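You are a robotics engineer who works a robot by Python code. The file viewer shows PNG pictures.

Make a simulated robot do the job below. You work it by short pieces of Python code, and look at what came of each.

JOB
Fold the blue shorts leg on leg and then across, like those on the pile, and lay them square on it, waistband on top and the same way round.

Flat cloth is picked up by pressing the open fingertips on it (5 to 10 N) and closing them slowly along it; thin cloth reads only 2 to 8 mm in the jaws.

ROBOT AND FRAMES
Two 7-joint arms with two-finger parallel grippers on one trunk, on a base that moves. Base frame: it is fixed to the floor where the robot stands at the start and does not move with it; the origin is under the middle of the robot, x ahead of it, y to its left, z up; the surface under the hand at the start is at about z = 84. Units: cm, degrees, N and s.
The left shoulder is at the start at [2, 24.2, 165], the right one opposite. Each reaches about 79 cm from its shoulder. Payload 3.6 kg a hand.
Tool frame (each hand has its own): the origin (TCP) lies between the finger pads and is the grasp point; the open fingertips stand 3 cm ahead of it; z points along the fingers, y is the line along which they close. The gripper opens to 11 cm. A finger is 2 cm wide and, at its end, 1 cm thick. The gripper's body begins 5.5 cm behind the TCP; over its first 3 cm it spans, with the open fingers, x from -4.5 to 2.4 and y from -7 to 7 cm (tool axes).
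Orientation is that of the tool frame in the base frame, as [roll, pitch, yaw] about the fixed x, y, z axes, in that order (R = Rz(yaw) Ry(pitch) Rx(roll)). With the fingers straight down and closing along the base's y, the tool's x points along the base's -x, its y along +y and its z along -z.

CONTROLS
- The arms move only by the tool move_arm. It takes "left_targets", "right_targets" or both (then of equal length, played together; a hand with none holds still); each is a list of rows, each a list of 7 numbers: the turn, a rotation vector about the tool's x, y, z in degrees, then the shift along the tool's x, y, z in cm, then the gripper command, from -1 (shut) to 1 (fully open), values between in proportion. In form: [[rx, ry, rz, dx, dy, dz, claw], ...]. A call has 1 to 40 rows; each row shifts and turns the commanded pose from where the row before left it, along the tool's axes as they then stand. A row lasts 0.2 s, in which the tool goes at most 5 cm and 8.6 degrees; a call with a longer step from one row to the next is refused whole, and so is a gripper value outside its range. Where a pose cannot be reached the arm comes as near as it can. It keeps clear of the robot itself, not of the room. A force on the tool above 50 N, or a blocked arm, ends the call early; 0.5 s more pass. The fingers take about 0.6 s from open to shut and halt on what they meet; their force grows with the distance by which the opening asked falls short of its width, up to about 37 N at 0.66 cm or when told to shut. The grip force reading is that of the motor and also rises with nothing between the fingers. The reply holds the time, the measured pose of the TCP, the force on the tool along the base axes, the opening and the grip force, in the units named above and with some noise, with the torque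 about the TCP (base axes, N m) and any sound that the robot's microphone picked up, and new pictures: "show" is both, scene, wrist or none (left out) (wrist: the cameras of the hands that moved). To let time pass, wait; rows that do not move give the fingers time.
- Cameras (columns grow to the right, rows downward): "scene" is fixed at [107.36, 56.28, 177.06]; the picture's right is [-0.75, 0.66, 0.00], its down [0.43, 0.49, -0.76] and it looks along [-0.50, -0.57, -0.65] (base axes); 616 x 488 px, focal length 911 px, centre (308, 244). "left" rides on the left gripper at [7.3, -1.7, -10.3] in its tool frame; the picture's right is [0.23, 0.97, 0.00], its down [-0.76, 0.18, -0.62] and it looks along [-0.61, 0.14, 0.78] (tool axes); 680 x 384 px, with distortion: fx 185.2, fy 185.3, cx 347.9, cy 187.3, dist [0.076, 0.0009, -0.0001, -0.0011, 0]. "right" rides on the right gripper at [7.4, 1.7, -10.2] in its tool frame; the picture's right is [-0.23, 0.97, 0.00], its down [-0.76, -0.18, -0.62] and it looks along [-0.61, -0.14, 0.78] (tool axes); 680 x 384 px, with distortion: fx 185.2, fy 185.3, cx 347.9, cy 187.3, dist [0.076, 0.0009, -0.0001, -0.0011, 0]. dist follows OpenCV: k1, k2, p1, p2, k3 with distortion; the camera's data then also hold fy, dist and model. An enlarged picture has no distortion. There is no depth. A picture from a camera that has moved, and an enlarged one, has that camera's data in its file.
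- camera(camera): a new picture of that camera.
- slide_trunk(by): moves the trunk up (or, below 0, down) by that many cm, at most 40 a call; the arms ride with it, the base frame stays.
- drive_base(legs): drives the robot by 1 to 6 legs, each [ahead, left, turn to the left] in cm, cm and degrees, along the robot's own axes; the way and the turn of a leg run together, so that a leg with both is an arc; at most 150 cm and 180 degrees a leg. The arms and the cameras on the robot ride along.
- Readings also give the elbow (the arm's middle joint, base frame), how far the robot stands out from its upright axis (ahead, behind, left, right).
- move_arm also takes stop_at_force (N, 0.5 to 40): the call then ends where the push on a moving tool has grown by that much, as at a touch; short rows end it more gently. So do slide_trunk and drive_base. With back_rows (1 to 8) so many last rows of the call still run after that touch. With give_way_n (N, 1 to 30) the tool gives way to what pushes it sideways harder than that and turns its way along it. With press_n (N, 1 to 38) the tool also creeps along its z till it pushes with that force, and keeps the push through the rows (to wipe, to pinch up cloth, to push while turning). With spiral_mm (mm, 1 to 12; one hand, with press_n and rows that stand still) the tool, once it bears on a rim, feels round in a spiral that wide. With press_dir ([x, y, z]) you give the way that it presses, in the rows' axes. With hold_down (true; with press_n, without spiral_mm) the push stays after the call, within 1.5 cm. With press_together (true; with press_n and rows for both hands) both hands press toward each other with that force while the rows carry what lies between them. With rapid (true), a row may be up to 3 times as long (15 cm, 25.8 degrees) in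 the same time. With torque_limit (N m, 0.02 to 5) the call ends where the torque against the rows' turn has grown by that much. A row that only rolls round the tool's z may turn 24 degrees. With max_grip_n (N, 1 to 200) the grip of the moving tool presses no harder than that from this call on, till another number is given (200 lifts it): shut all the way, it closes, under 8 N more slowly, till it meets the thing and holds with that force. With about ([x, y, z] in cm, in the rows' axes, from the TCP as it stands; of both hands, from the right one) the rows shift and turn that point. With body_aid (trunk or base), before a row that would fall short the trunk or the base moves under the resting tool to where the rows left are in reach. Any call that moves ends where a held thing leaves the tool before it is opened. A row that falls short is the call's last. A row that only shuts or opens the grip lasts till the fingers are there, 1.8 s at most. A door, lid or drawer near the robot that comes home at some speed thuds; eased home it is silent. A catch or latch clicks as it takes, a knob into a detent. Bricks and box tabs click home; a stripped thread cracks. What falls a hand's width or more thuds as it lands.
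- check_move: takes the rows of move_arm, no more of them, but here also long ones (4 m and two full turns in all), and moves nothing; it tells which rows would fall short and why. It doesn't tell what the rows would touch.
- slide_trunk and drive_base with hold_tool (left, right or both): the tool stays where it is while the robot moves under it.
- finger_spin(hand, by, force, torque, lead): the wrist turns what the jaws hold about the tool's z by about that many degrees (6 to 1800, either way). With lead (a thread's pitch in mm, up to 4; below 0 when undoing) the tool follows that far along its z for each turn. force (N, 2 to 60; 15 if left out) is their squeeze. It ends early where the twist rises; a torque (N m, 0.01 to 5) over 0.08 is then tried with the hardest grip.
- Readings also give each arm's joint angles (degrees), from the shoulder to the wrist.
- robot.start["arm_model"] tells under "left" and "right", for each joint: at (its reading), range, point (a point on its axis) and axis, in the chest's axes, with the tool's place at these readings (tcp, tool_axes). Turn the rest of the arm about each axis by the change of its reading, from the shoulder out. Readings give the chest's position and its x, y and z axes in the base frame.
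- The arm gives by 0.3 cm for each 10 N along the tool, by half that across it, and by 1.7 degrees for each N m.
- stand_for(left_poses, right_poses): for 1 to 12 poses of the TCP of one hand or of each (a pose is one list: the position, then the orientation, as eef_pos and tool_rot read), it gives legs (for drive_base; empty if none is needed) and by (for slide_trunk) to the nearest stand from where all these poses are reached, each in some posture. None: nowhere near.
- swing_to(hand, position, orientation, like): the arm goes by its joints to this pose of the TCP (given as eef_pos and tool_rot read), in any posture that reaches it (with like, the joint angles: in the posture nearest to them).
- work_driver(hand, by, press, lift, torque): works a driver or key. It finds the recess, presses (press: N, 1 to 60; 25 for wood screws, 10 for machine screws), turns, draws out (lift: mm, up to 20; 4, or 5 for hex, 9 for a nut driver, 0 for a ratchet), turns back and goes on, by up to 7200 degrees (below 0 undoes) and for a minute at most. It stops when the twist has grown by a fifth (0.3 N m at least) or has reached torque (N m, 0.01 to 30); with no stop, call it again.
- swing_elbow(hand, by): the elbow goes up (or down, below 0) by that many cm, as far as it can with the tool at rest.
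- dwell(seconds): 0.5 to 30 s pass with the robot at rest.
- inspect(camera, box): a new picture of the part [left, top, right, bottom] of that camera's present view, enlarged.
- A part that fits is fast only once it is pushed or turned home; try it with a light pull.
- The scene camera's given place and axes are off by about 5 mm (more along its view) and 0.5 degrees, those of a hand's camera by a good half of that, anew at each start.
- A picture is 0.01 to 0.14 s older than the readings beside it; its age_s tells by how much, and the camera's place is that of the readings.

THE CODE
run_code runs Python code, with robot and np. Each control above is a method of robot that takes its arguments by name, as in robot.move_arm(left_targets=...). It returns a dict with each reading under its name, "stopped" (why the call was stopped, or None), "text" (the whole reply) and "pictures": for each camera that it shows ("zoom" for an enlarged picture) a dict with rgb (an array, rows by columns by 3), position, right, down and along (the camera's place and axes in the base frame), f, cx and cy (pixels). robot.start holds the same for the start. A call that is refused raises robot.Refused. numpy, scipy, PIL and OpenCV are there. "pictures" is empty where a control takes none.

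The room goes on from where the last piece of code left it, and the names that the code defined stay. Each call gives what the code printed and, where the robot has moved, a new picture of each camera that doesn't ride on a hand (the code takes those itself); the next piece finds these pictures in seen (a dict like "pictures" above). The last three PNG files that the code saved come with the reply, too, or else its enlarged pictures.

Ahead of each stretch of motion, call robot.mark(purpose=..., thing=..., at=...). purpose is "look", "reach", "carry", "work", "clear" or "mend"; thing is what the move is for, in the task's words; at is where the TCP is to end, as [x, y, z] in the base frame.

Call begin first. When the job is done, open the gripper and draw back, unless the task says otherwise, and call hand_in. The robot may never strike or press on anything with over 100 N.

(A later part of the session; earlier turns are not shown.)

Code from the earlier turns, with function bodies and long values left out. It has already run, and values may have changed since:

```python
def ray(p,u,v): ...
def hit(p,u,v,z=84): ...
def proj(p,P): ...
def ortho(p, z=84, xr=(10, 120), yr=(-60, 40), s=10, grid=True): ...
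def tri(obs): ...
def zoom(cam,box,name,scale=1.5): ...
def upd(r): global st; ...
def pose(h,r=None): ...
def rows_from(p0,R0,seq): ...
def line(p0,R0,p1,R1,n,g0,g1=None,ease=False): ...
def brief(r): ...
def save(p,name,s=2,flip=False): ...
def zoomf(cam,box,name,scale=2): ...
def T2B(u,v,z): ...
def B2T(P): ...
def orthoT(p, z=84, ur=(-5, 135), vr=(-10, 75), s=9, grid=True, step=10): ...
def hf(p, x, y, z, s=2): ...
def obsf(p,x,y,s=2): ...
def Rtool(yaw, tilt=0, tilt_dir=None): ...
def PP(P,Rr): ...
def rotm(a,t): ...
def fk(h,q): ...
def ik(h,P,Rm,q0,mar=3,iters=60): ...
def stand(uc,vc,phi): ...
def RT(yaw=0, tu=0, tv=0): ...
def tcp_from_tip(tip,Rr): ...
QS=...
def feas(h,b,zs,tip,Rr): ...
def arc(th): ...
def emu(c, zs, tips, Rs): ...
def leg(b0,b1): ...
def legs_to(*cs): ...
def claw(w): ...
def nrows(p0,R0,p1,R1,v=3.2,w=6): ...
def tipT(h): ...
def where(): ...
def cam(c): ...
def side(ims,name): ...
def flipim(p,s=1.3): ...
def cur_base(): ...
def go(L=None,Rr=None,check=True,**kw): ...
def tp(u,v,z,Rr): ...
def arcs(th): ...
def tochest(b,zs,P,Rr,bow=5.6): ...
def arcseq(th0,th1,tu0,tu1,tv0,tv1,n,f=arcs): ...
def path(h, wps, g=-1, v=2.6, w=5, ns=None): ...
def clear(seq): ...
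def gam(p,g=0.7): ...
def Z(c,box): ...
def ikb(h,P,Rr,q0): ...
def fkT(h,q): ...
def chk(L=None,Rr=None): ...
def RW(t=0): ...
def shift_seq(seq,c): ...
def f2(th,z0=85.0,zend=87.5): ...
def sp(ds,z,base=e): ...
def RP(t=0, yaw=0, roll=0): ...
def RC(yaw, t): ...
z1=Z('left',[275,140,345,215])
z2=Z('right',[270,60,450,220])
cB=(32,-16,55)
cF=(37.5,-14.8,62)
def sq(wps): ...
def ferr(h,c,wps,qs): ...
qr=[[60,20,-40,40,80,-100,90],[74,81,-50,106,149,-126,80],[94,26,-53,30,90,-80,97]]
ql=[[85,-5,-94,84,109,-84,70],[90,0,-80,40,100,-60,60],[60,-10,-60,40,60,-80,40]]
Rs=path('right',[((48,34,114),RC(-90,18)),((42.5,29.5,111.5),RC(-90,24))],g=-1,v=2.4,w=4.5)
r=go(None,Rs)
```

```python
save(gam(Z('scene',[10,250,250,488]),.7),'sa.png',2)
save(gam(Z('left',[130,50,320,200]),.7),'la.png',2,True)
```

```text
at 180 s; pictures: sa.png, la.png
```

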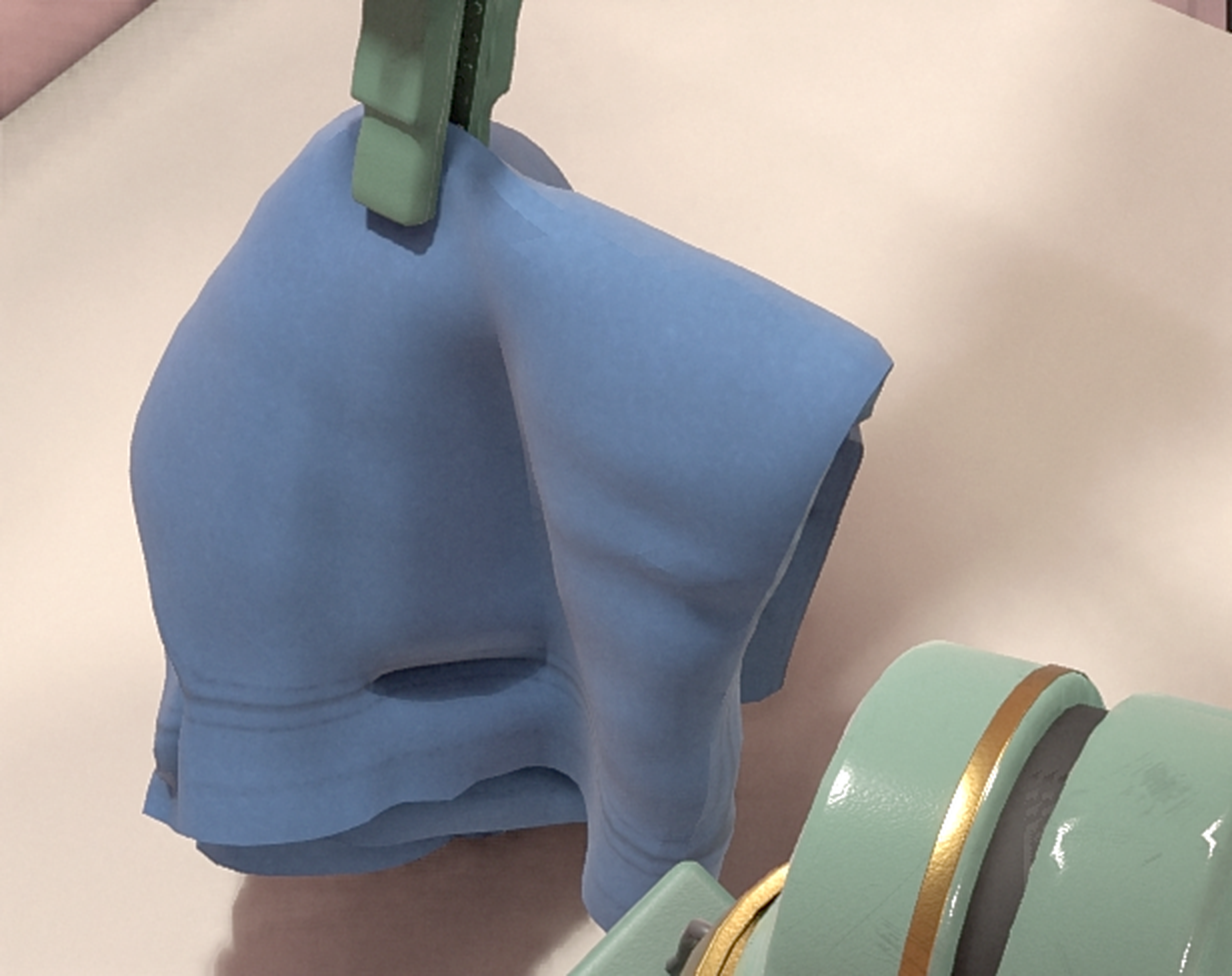

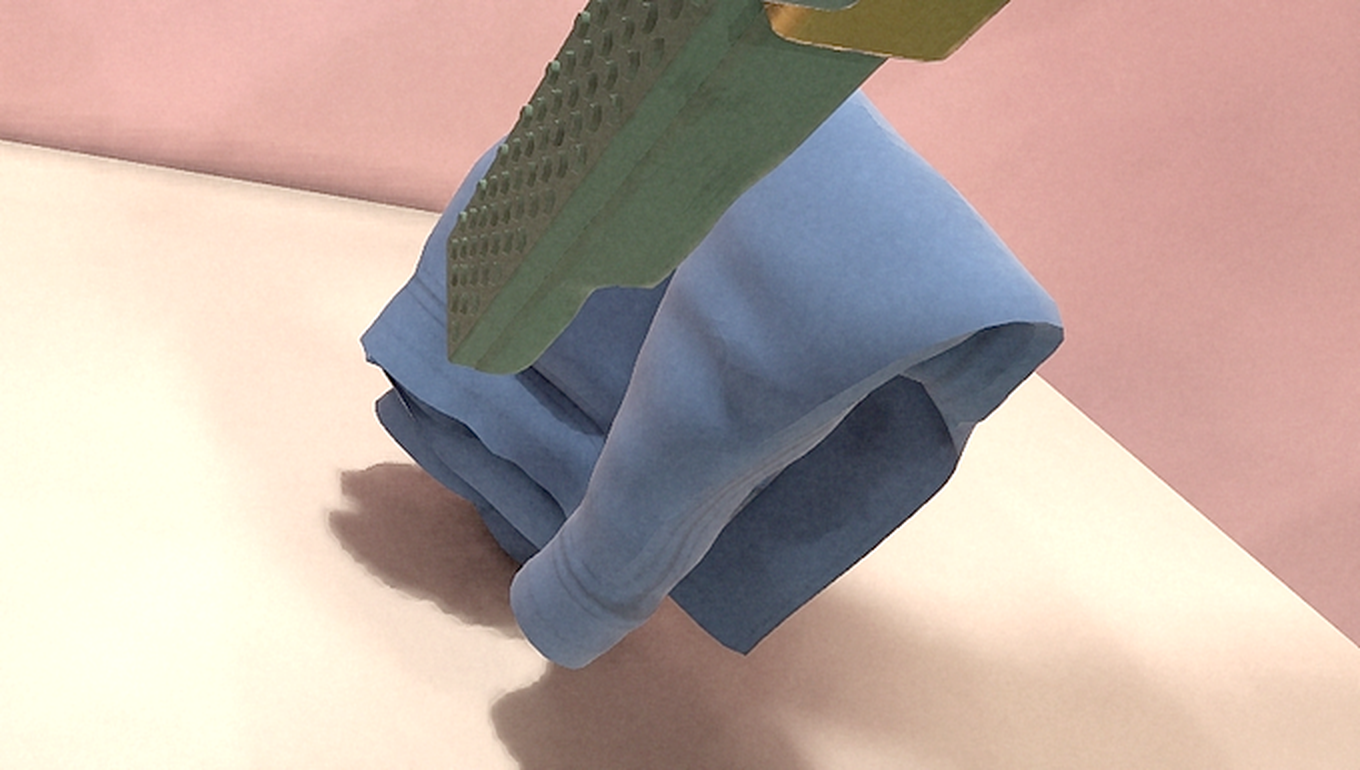

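```python
where()
p=cam('scene'); save(p,'s0.png',2)
pl=cam('left'); save(pl,'l0.png',2,True)
```

```text
stand [ 31.49 -16.  ] phi 55.1 tips [ 63.64   4.73 114.01] [ 42.42  29.42 111.57]
at 180 s; pictures: s0.png, l0.png
```

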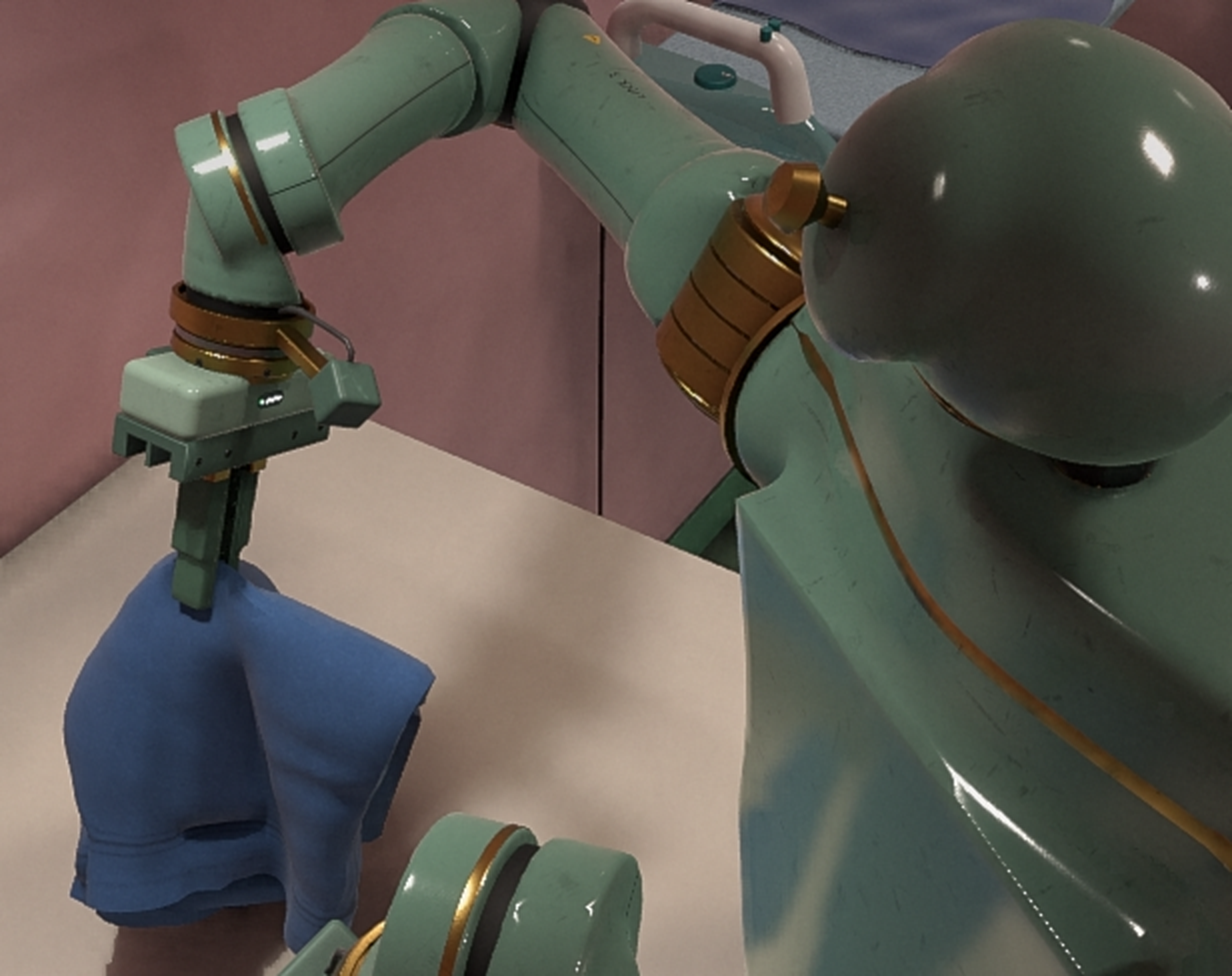

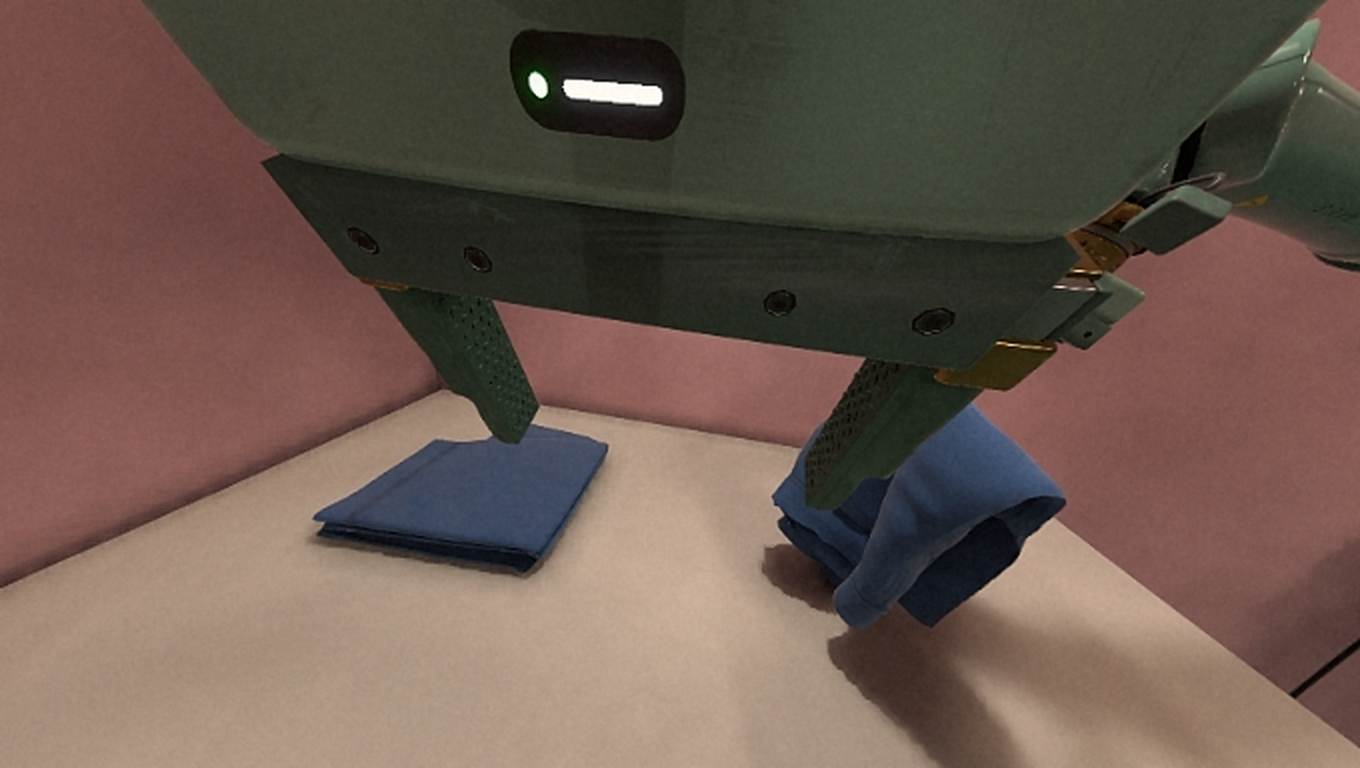

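```python
robot.mark(purpose='mend',thing='blue shorts',at=list(map(float,tp(68.5,28.5,86.2,RC(-90,-9)))))
seq=path('right',[((46,29.2,108.5),RC(-90,27)),((53,28.8,104.5),RC(-90,25)),((59,28.5,99.5),RC(-90,15))],g=-1,v=1.6,w=4)
print(len(seq),chk(None,seq))
r=go(None,seq)
where()
p=cam('scene'); save(p,'s0.png',2)
pl=cam('left'); save(pl,'l0.png',2,True)
```

```text
14 every row is in reach
stopped None
stand [ 31.51 -16.01] phi 55.1 tips [ 63.66   4.73 114.  ] [59.08 28.4  99.46]
at 184 s; pictures: scene, s0.png, l0.png
```

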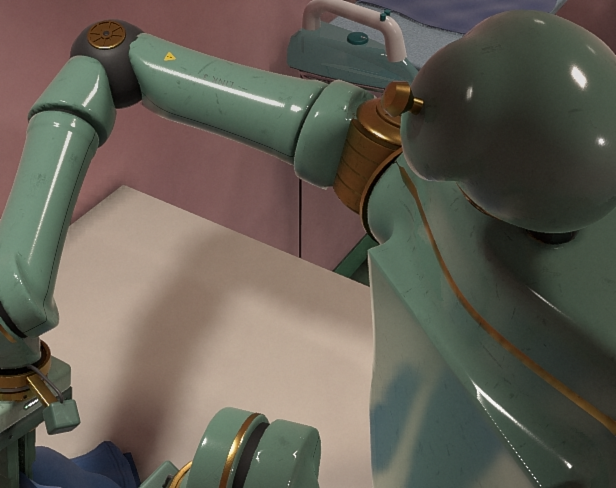

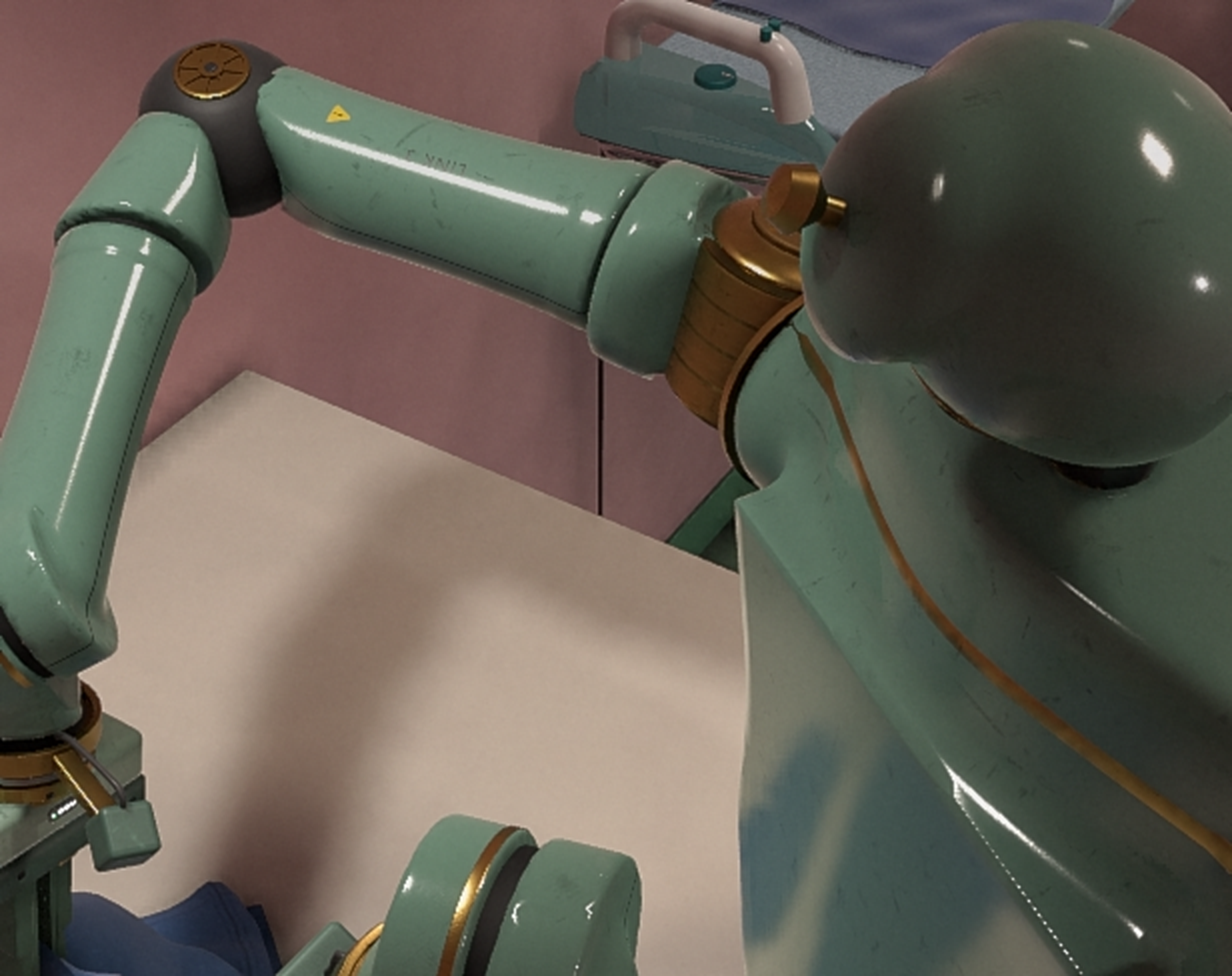

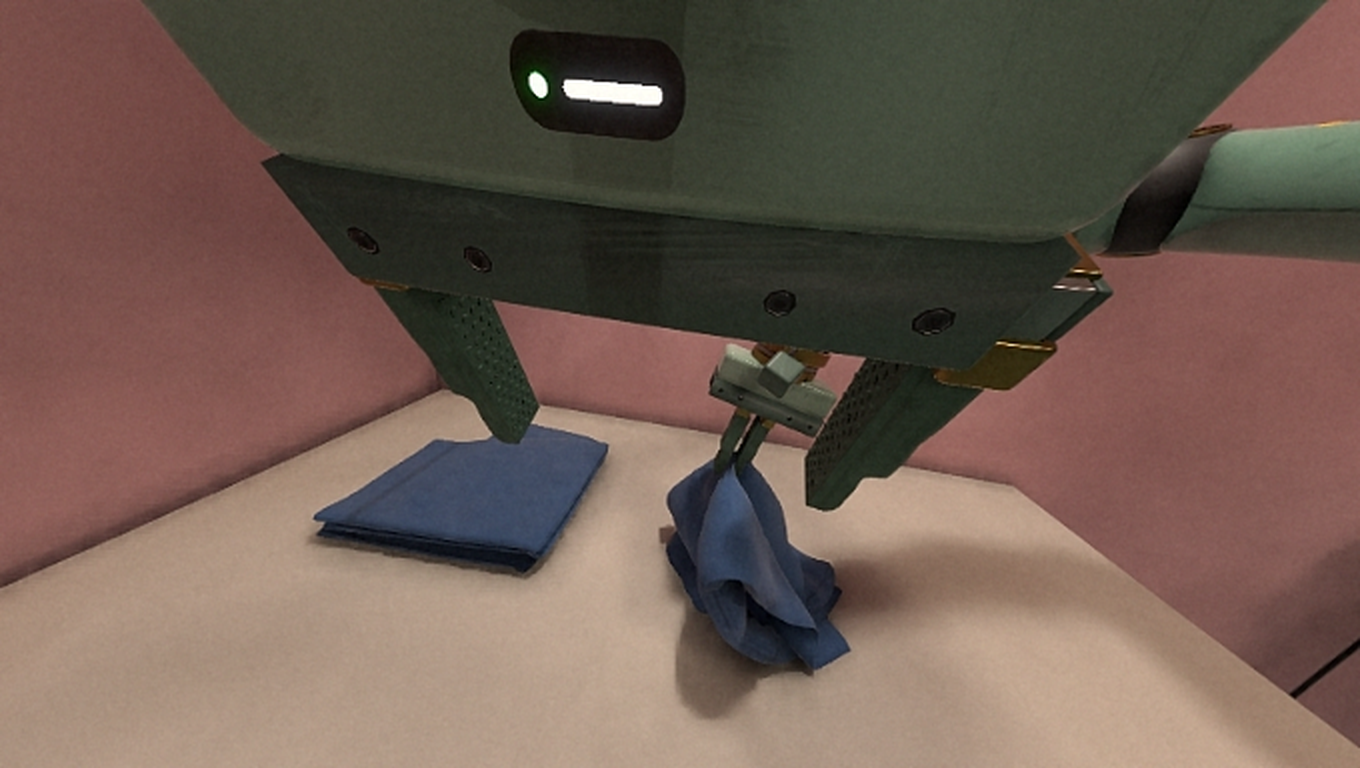

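```python
z=Z('left',[680-450,384-370,680-300,384-220]); save(z,'z0.png',1,True)
pr=cam('right'); save(pr,'r0.png',2,True)
print(z['rgb'].shape)
```

```text
(385, 680, 3)
at 184 s; pictures: z0.png, r0.png
```

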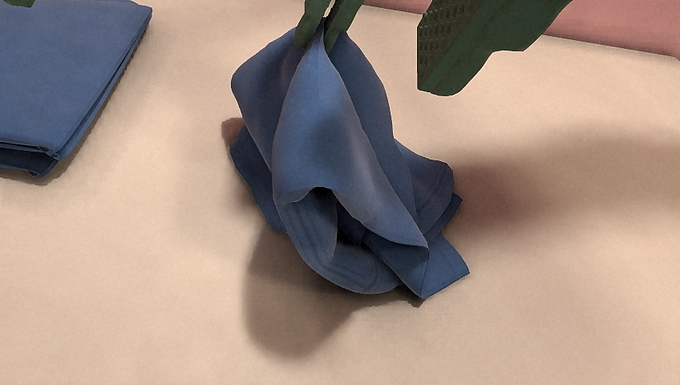

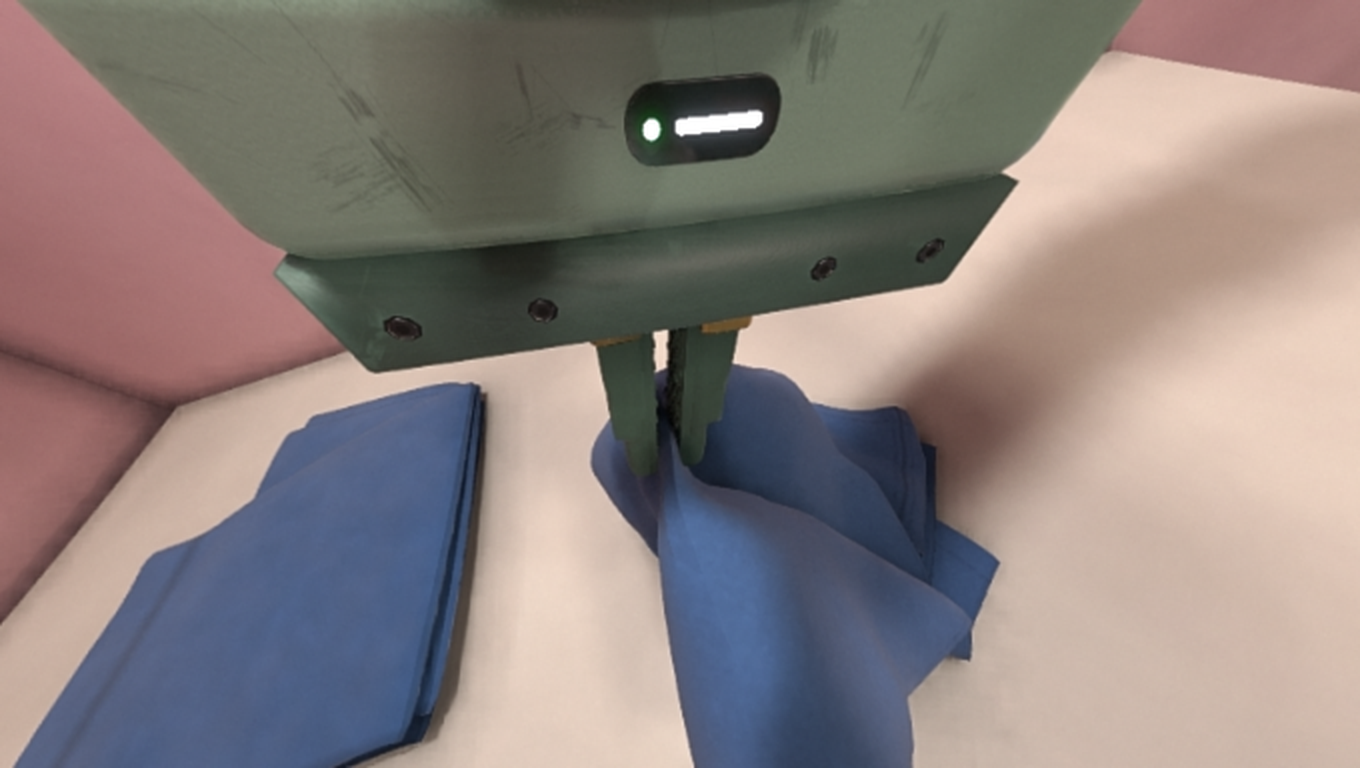

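```python
for u,t in ((68.5,-9),(70,-5),(70.5,0),(69,-15),(68,-20)):
    seq=path('right',[((66,28.5,94),RC(-90,5)),((u,28.5,89),RC(-90,t*0.6)),((u,28.5,86.2),RC(-90,t))],g=-1,v=1.5,w=4)
    print(u,t,len(seq),chk(None,seq)[:300])
z=Z('left',[680-435,384-345,680-320,384-225]); save(gam(z,0.7),'z0.png',2,True)
```

```text
68.5 -9 12 every row is in reach
70 -5 13 every row is in reach
70.5 0 13 every row is in reach
69 -15 12 every row is in reach
68 -20 14 every row is in reach
at 184 s; pictures: scene, z0.png
```

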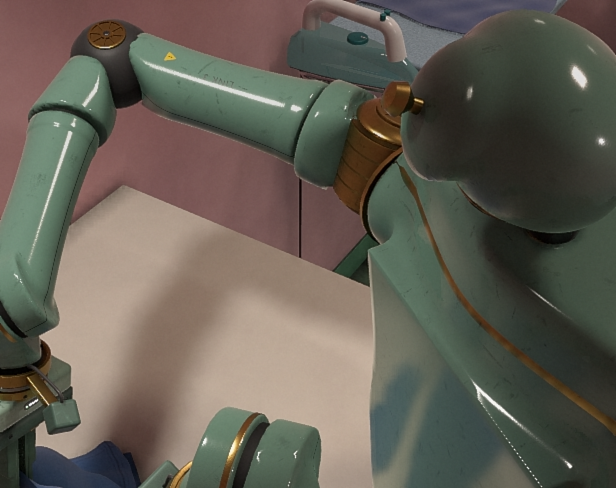

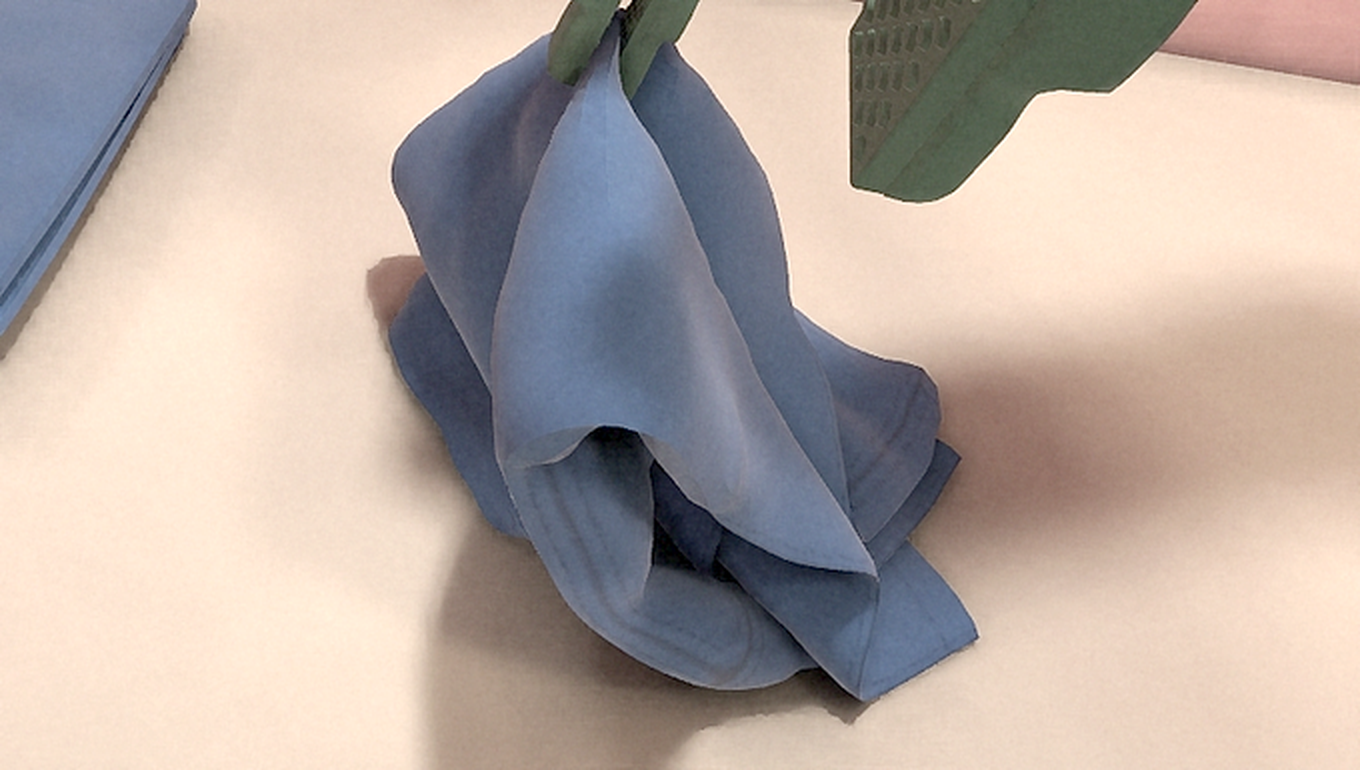

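```python
seq=path('right',[((66,28.5,97),RC(-90,3)),((70,28.5,93),RC(-90,-8))],g=-1,v=1.5,w=4)
r=go(None,seq)
where()
z=Z('left',[680-440,384-360,680-290,384-220]); save(gam(z,0.7),'z0.png',2,True)
pr=cam('right'); save(pr,'r0.png',2,True)
```

```text
stopped None
stand [ 31.49 -16.  ] phi 55.1 tips [ 63.64   4.72 114.01] [70.03 28.58 93.01]
at 187 s; pictures: scene, z0.png, r0.png
```

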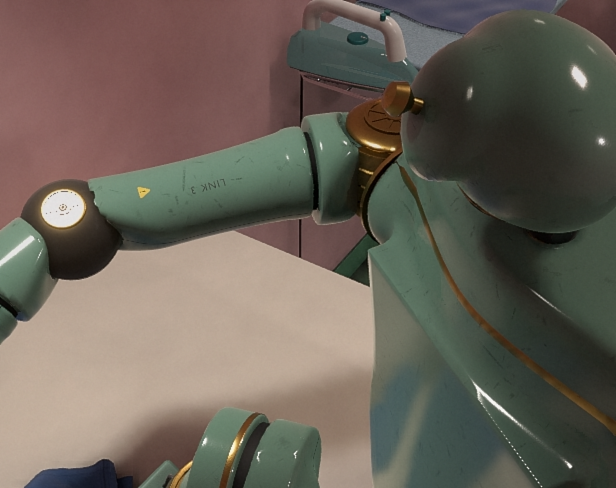

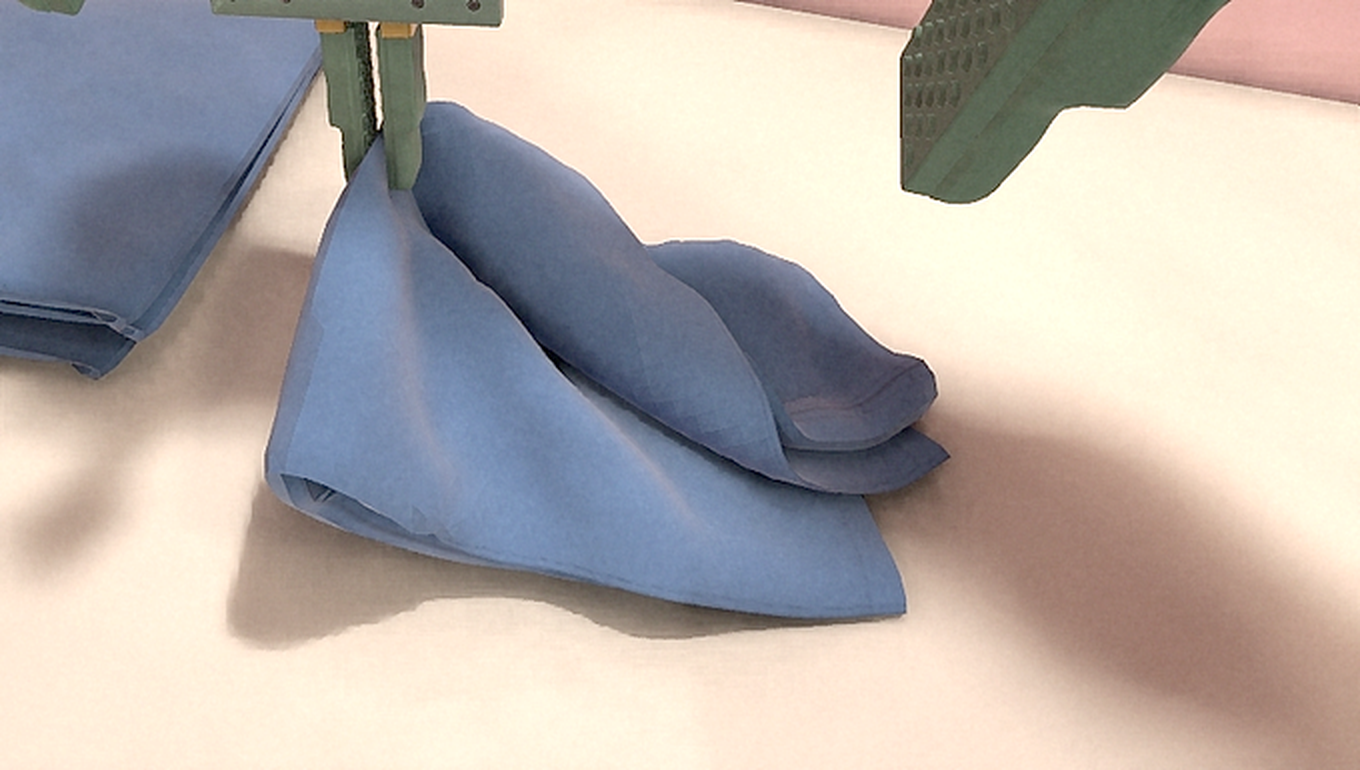

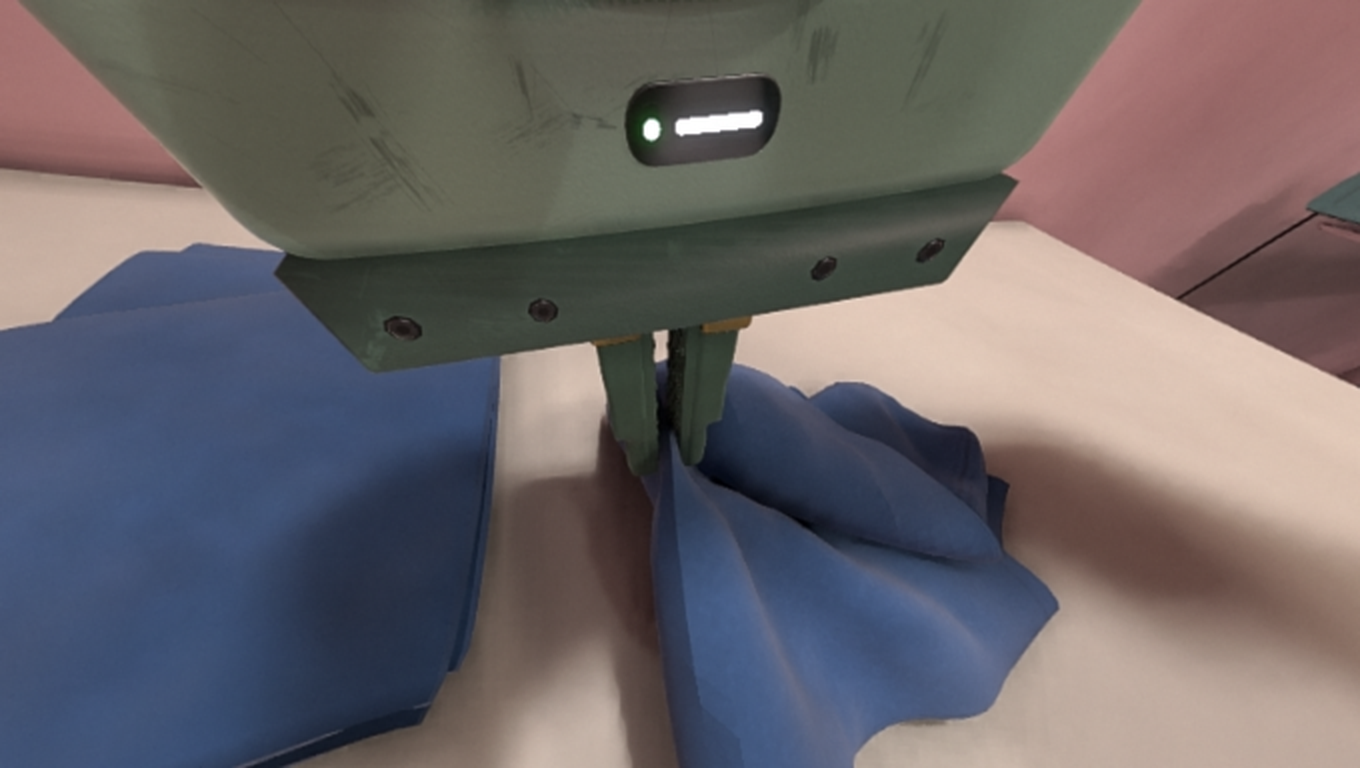

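```python
seq=path('right',[((70.3,28.5,86.6),RC(-90,-9))],g=-1,v=1.3,w=4)
r=go(None,seq)
where()
z=Z('left',[680-440,384-360,680-290,384-220]); save(gam(z,0.7),'z0.png',2,True)
pr=cam('right'); save(pr,'r0.png',2,True)
```

```text
stopped None
stand [ 31.48 -16.02] phi 55.1 tips [ 63.64   4.7  114.02] [70.33 28.5  86.78]
at 191 s; pictures: scene, z0.png, r0.png
```

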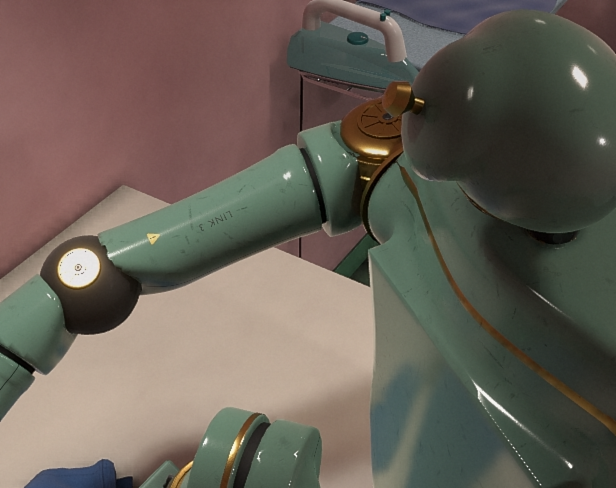

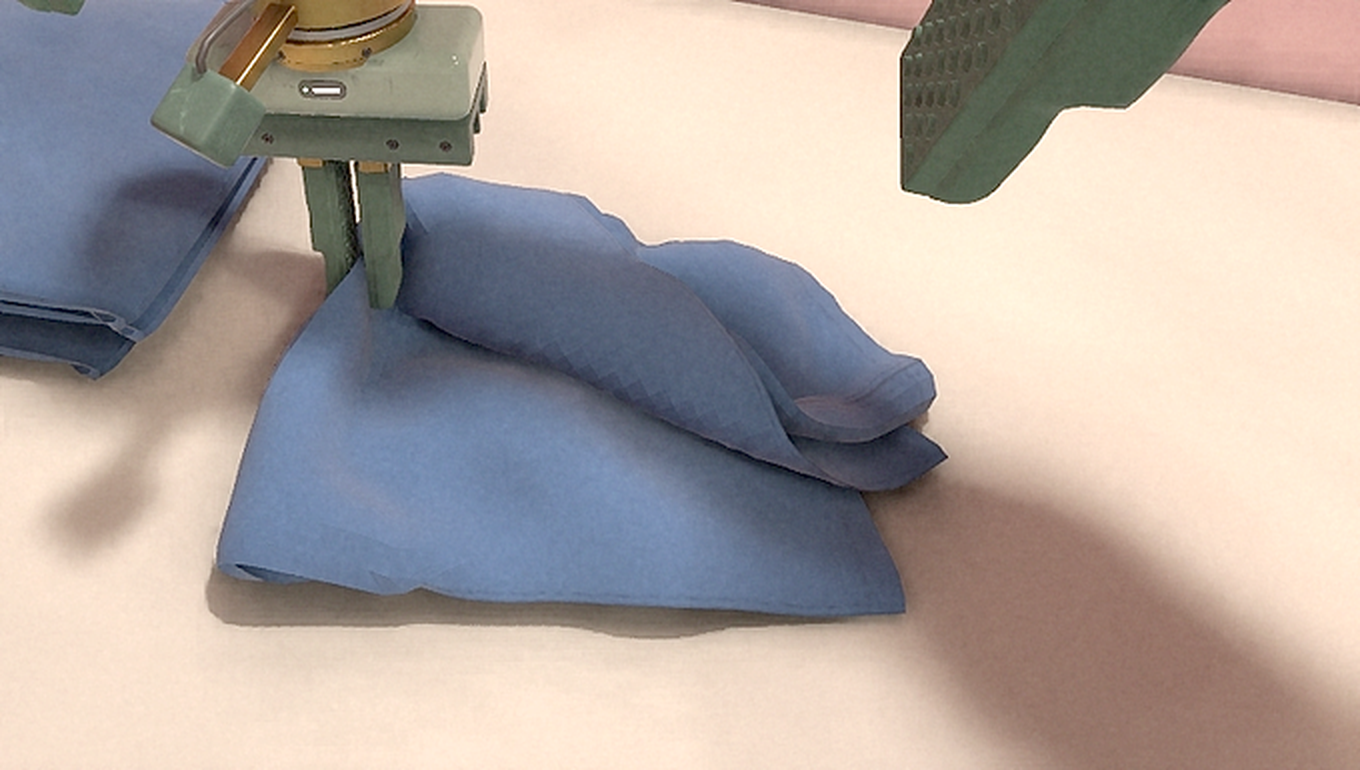

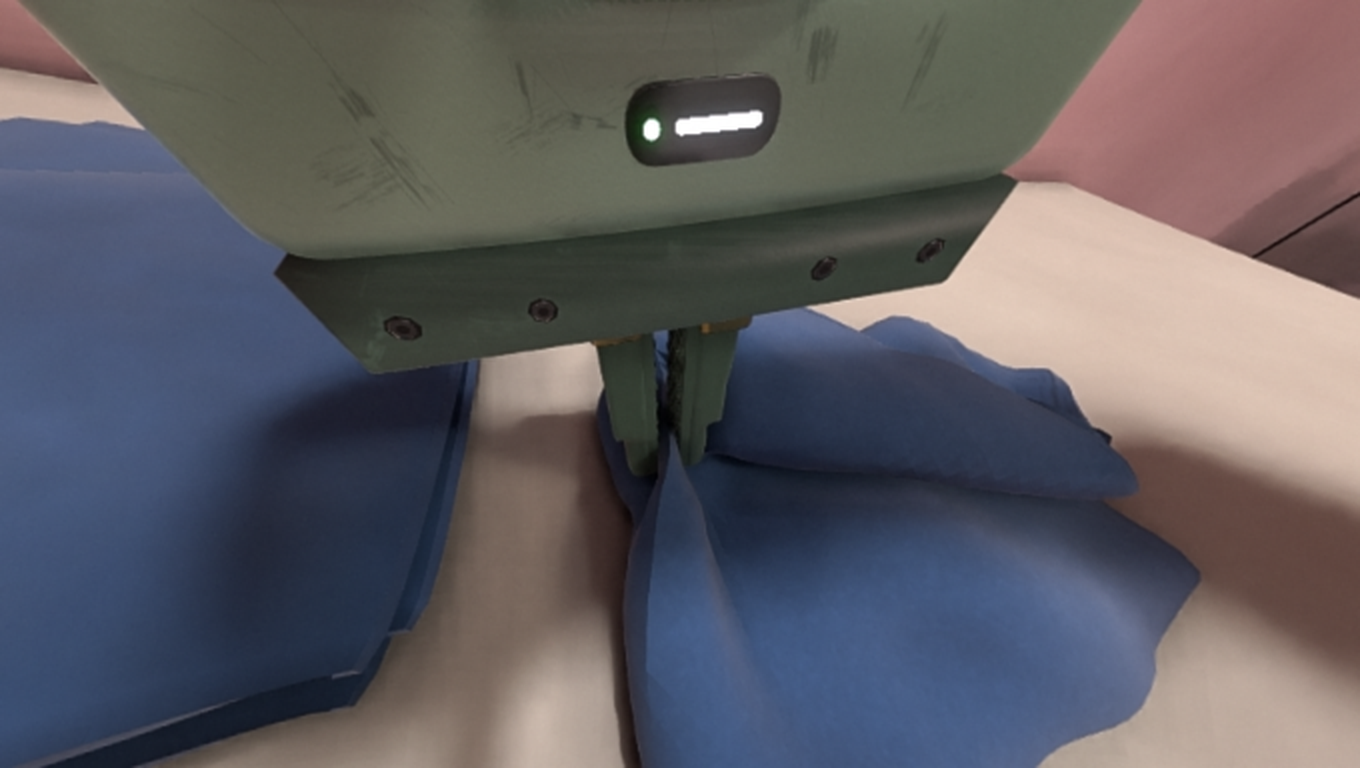

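```python
robot.mark(purpose='mend',thing='blue shorts',at=list(map(float,tp(69,36,97,RC(-90,-5)))))
seq=path('right',[((71.3,28.5,86.8),RC(-90,-5),claw(3.5)),((71.5,28.5,89),RC(-90,-3),claw(4.8)),((71,29,94),RC(-90,-2),claw(4.8)),((69,35,98),RC(-90,-2),claw(4.8))],g=-1,ns=[4,2,3,4])
r=go(None,seq)
where()
z=Z('left',[680-440,384-360,680-290,384-220]); save(gam(z,0.7),'z0.png',2,True)
pr=cam('right'); save(pr,'r0.png',2,True)
```

```text
stopped None
stand [ 31.49 -15.99] phi 55.1 tips [ 63.65   4.73 114.  ] [68.99 35.06 97.84]
at 194 s; pictures: scene, z0.png, r0.png
```

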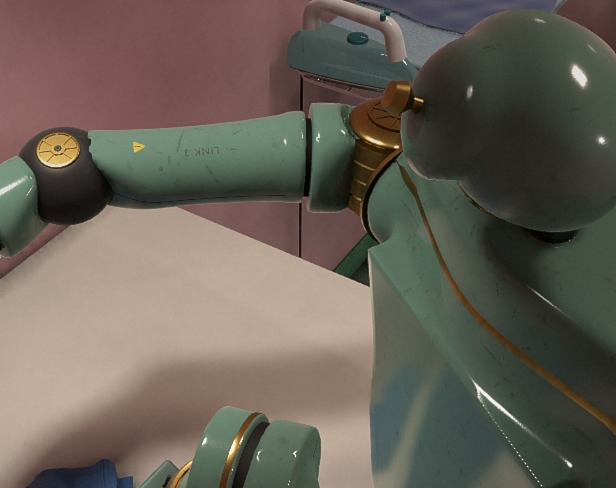

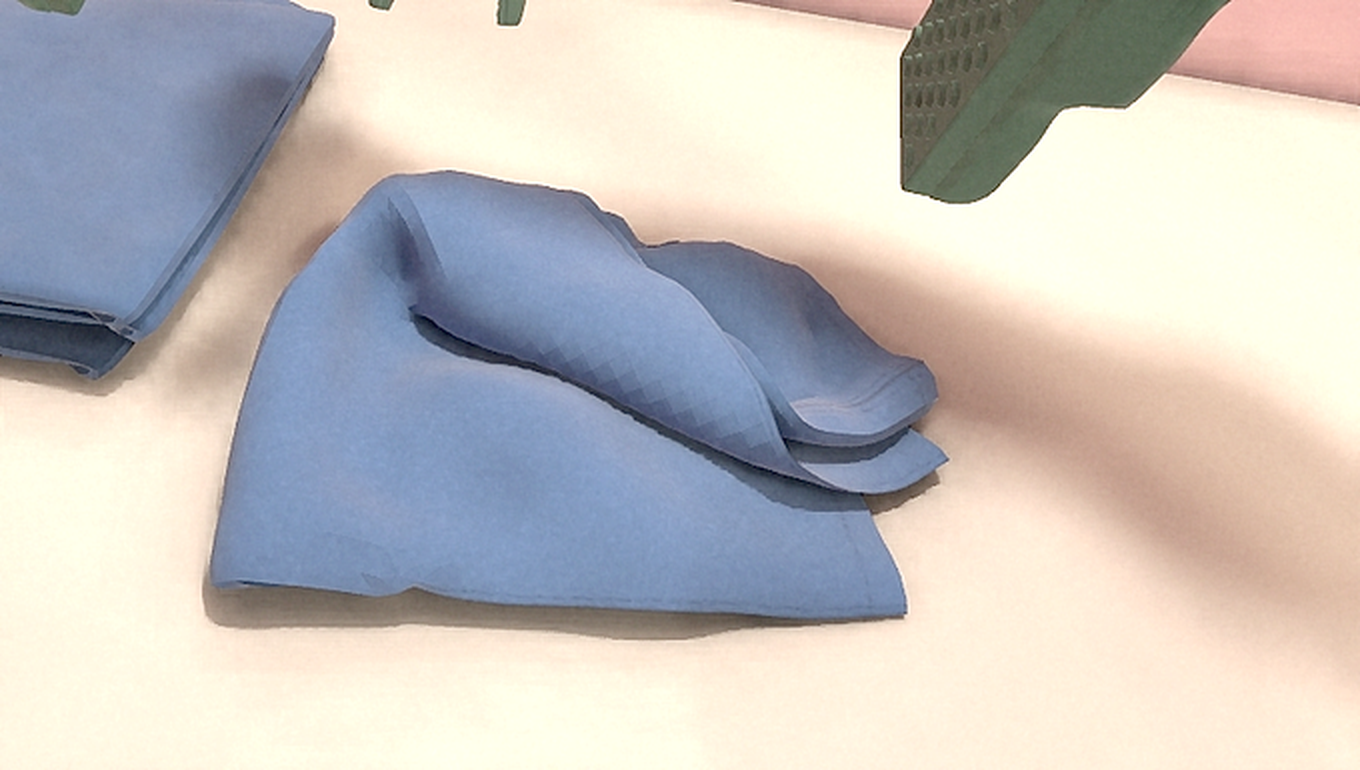

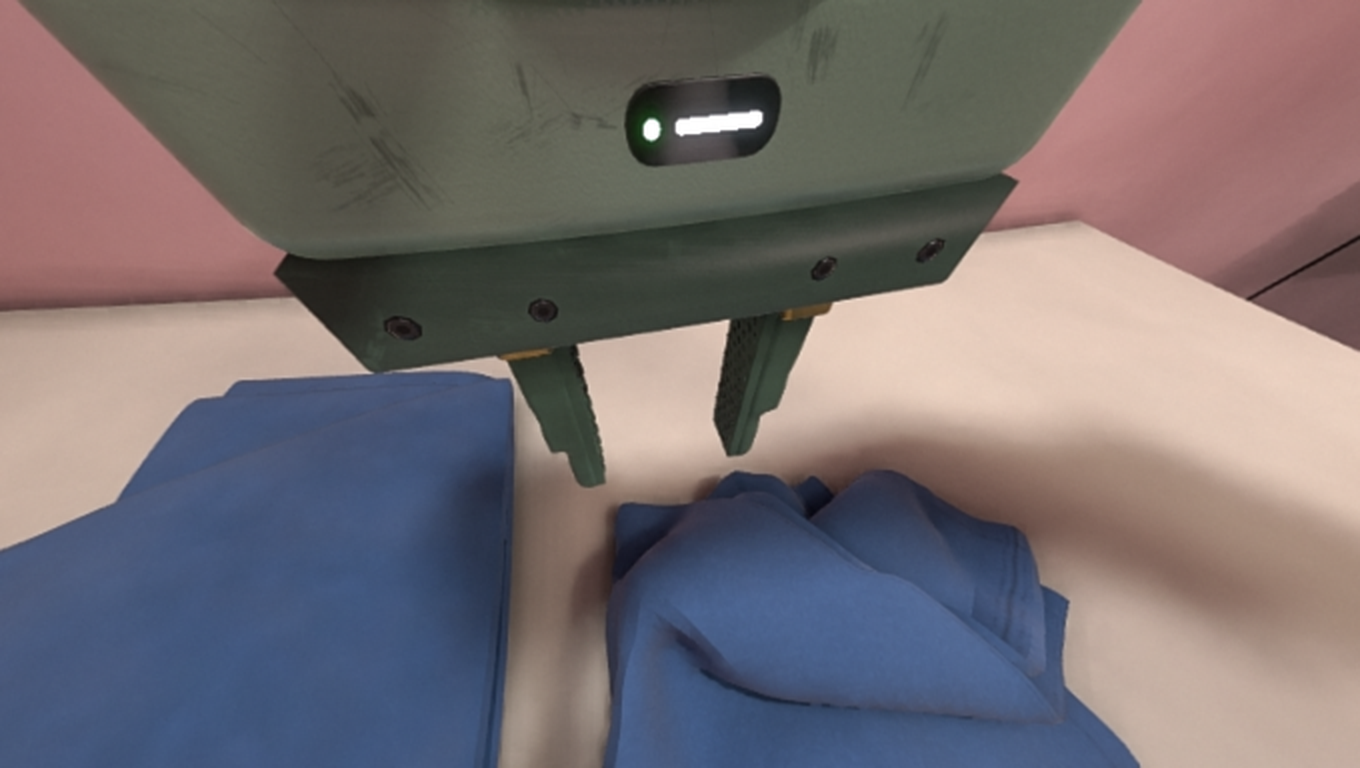

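```python
z=Z('right',[680-460,384-340,680-280,384-215]); save(gam(z,0.6),'z0.png',2,True)
pr=cam('right')
zs=Z('scene',[0,420,180,488]); save(gam(zs,0.6),'zs.png',2)
```

```text
at 194 s; pictures: z0.png, zs.png
```

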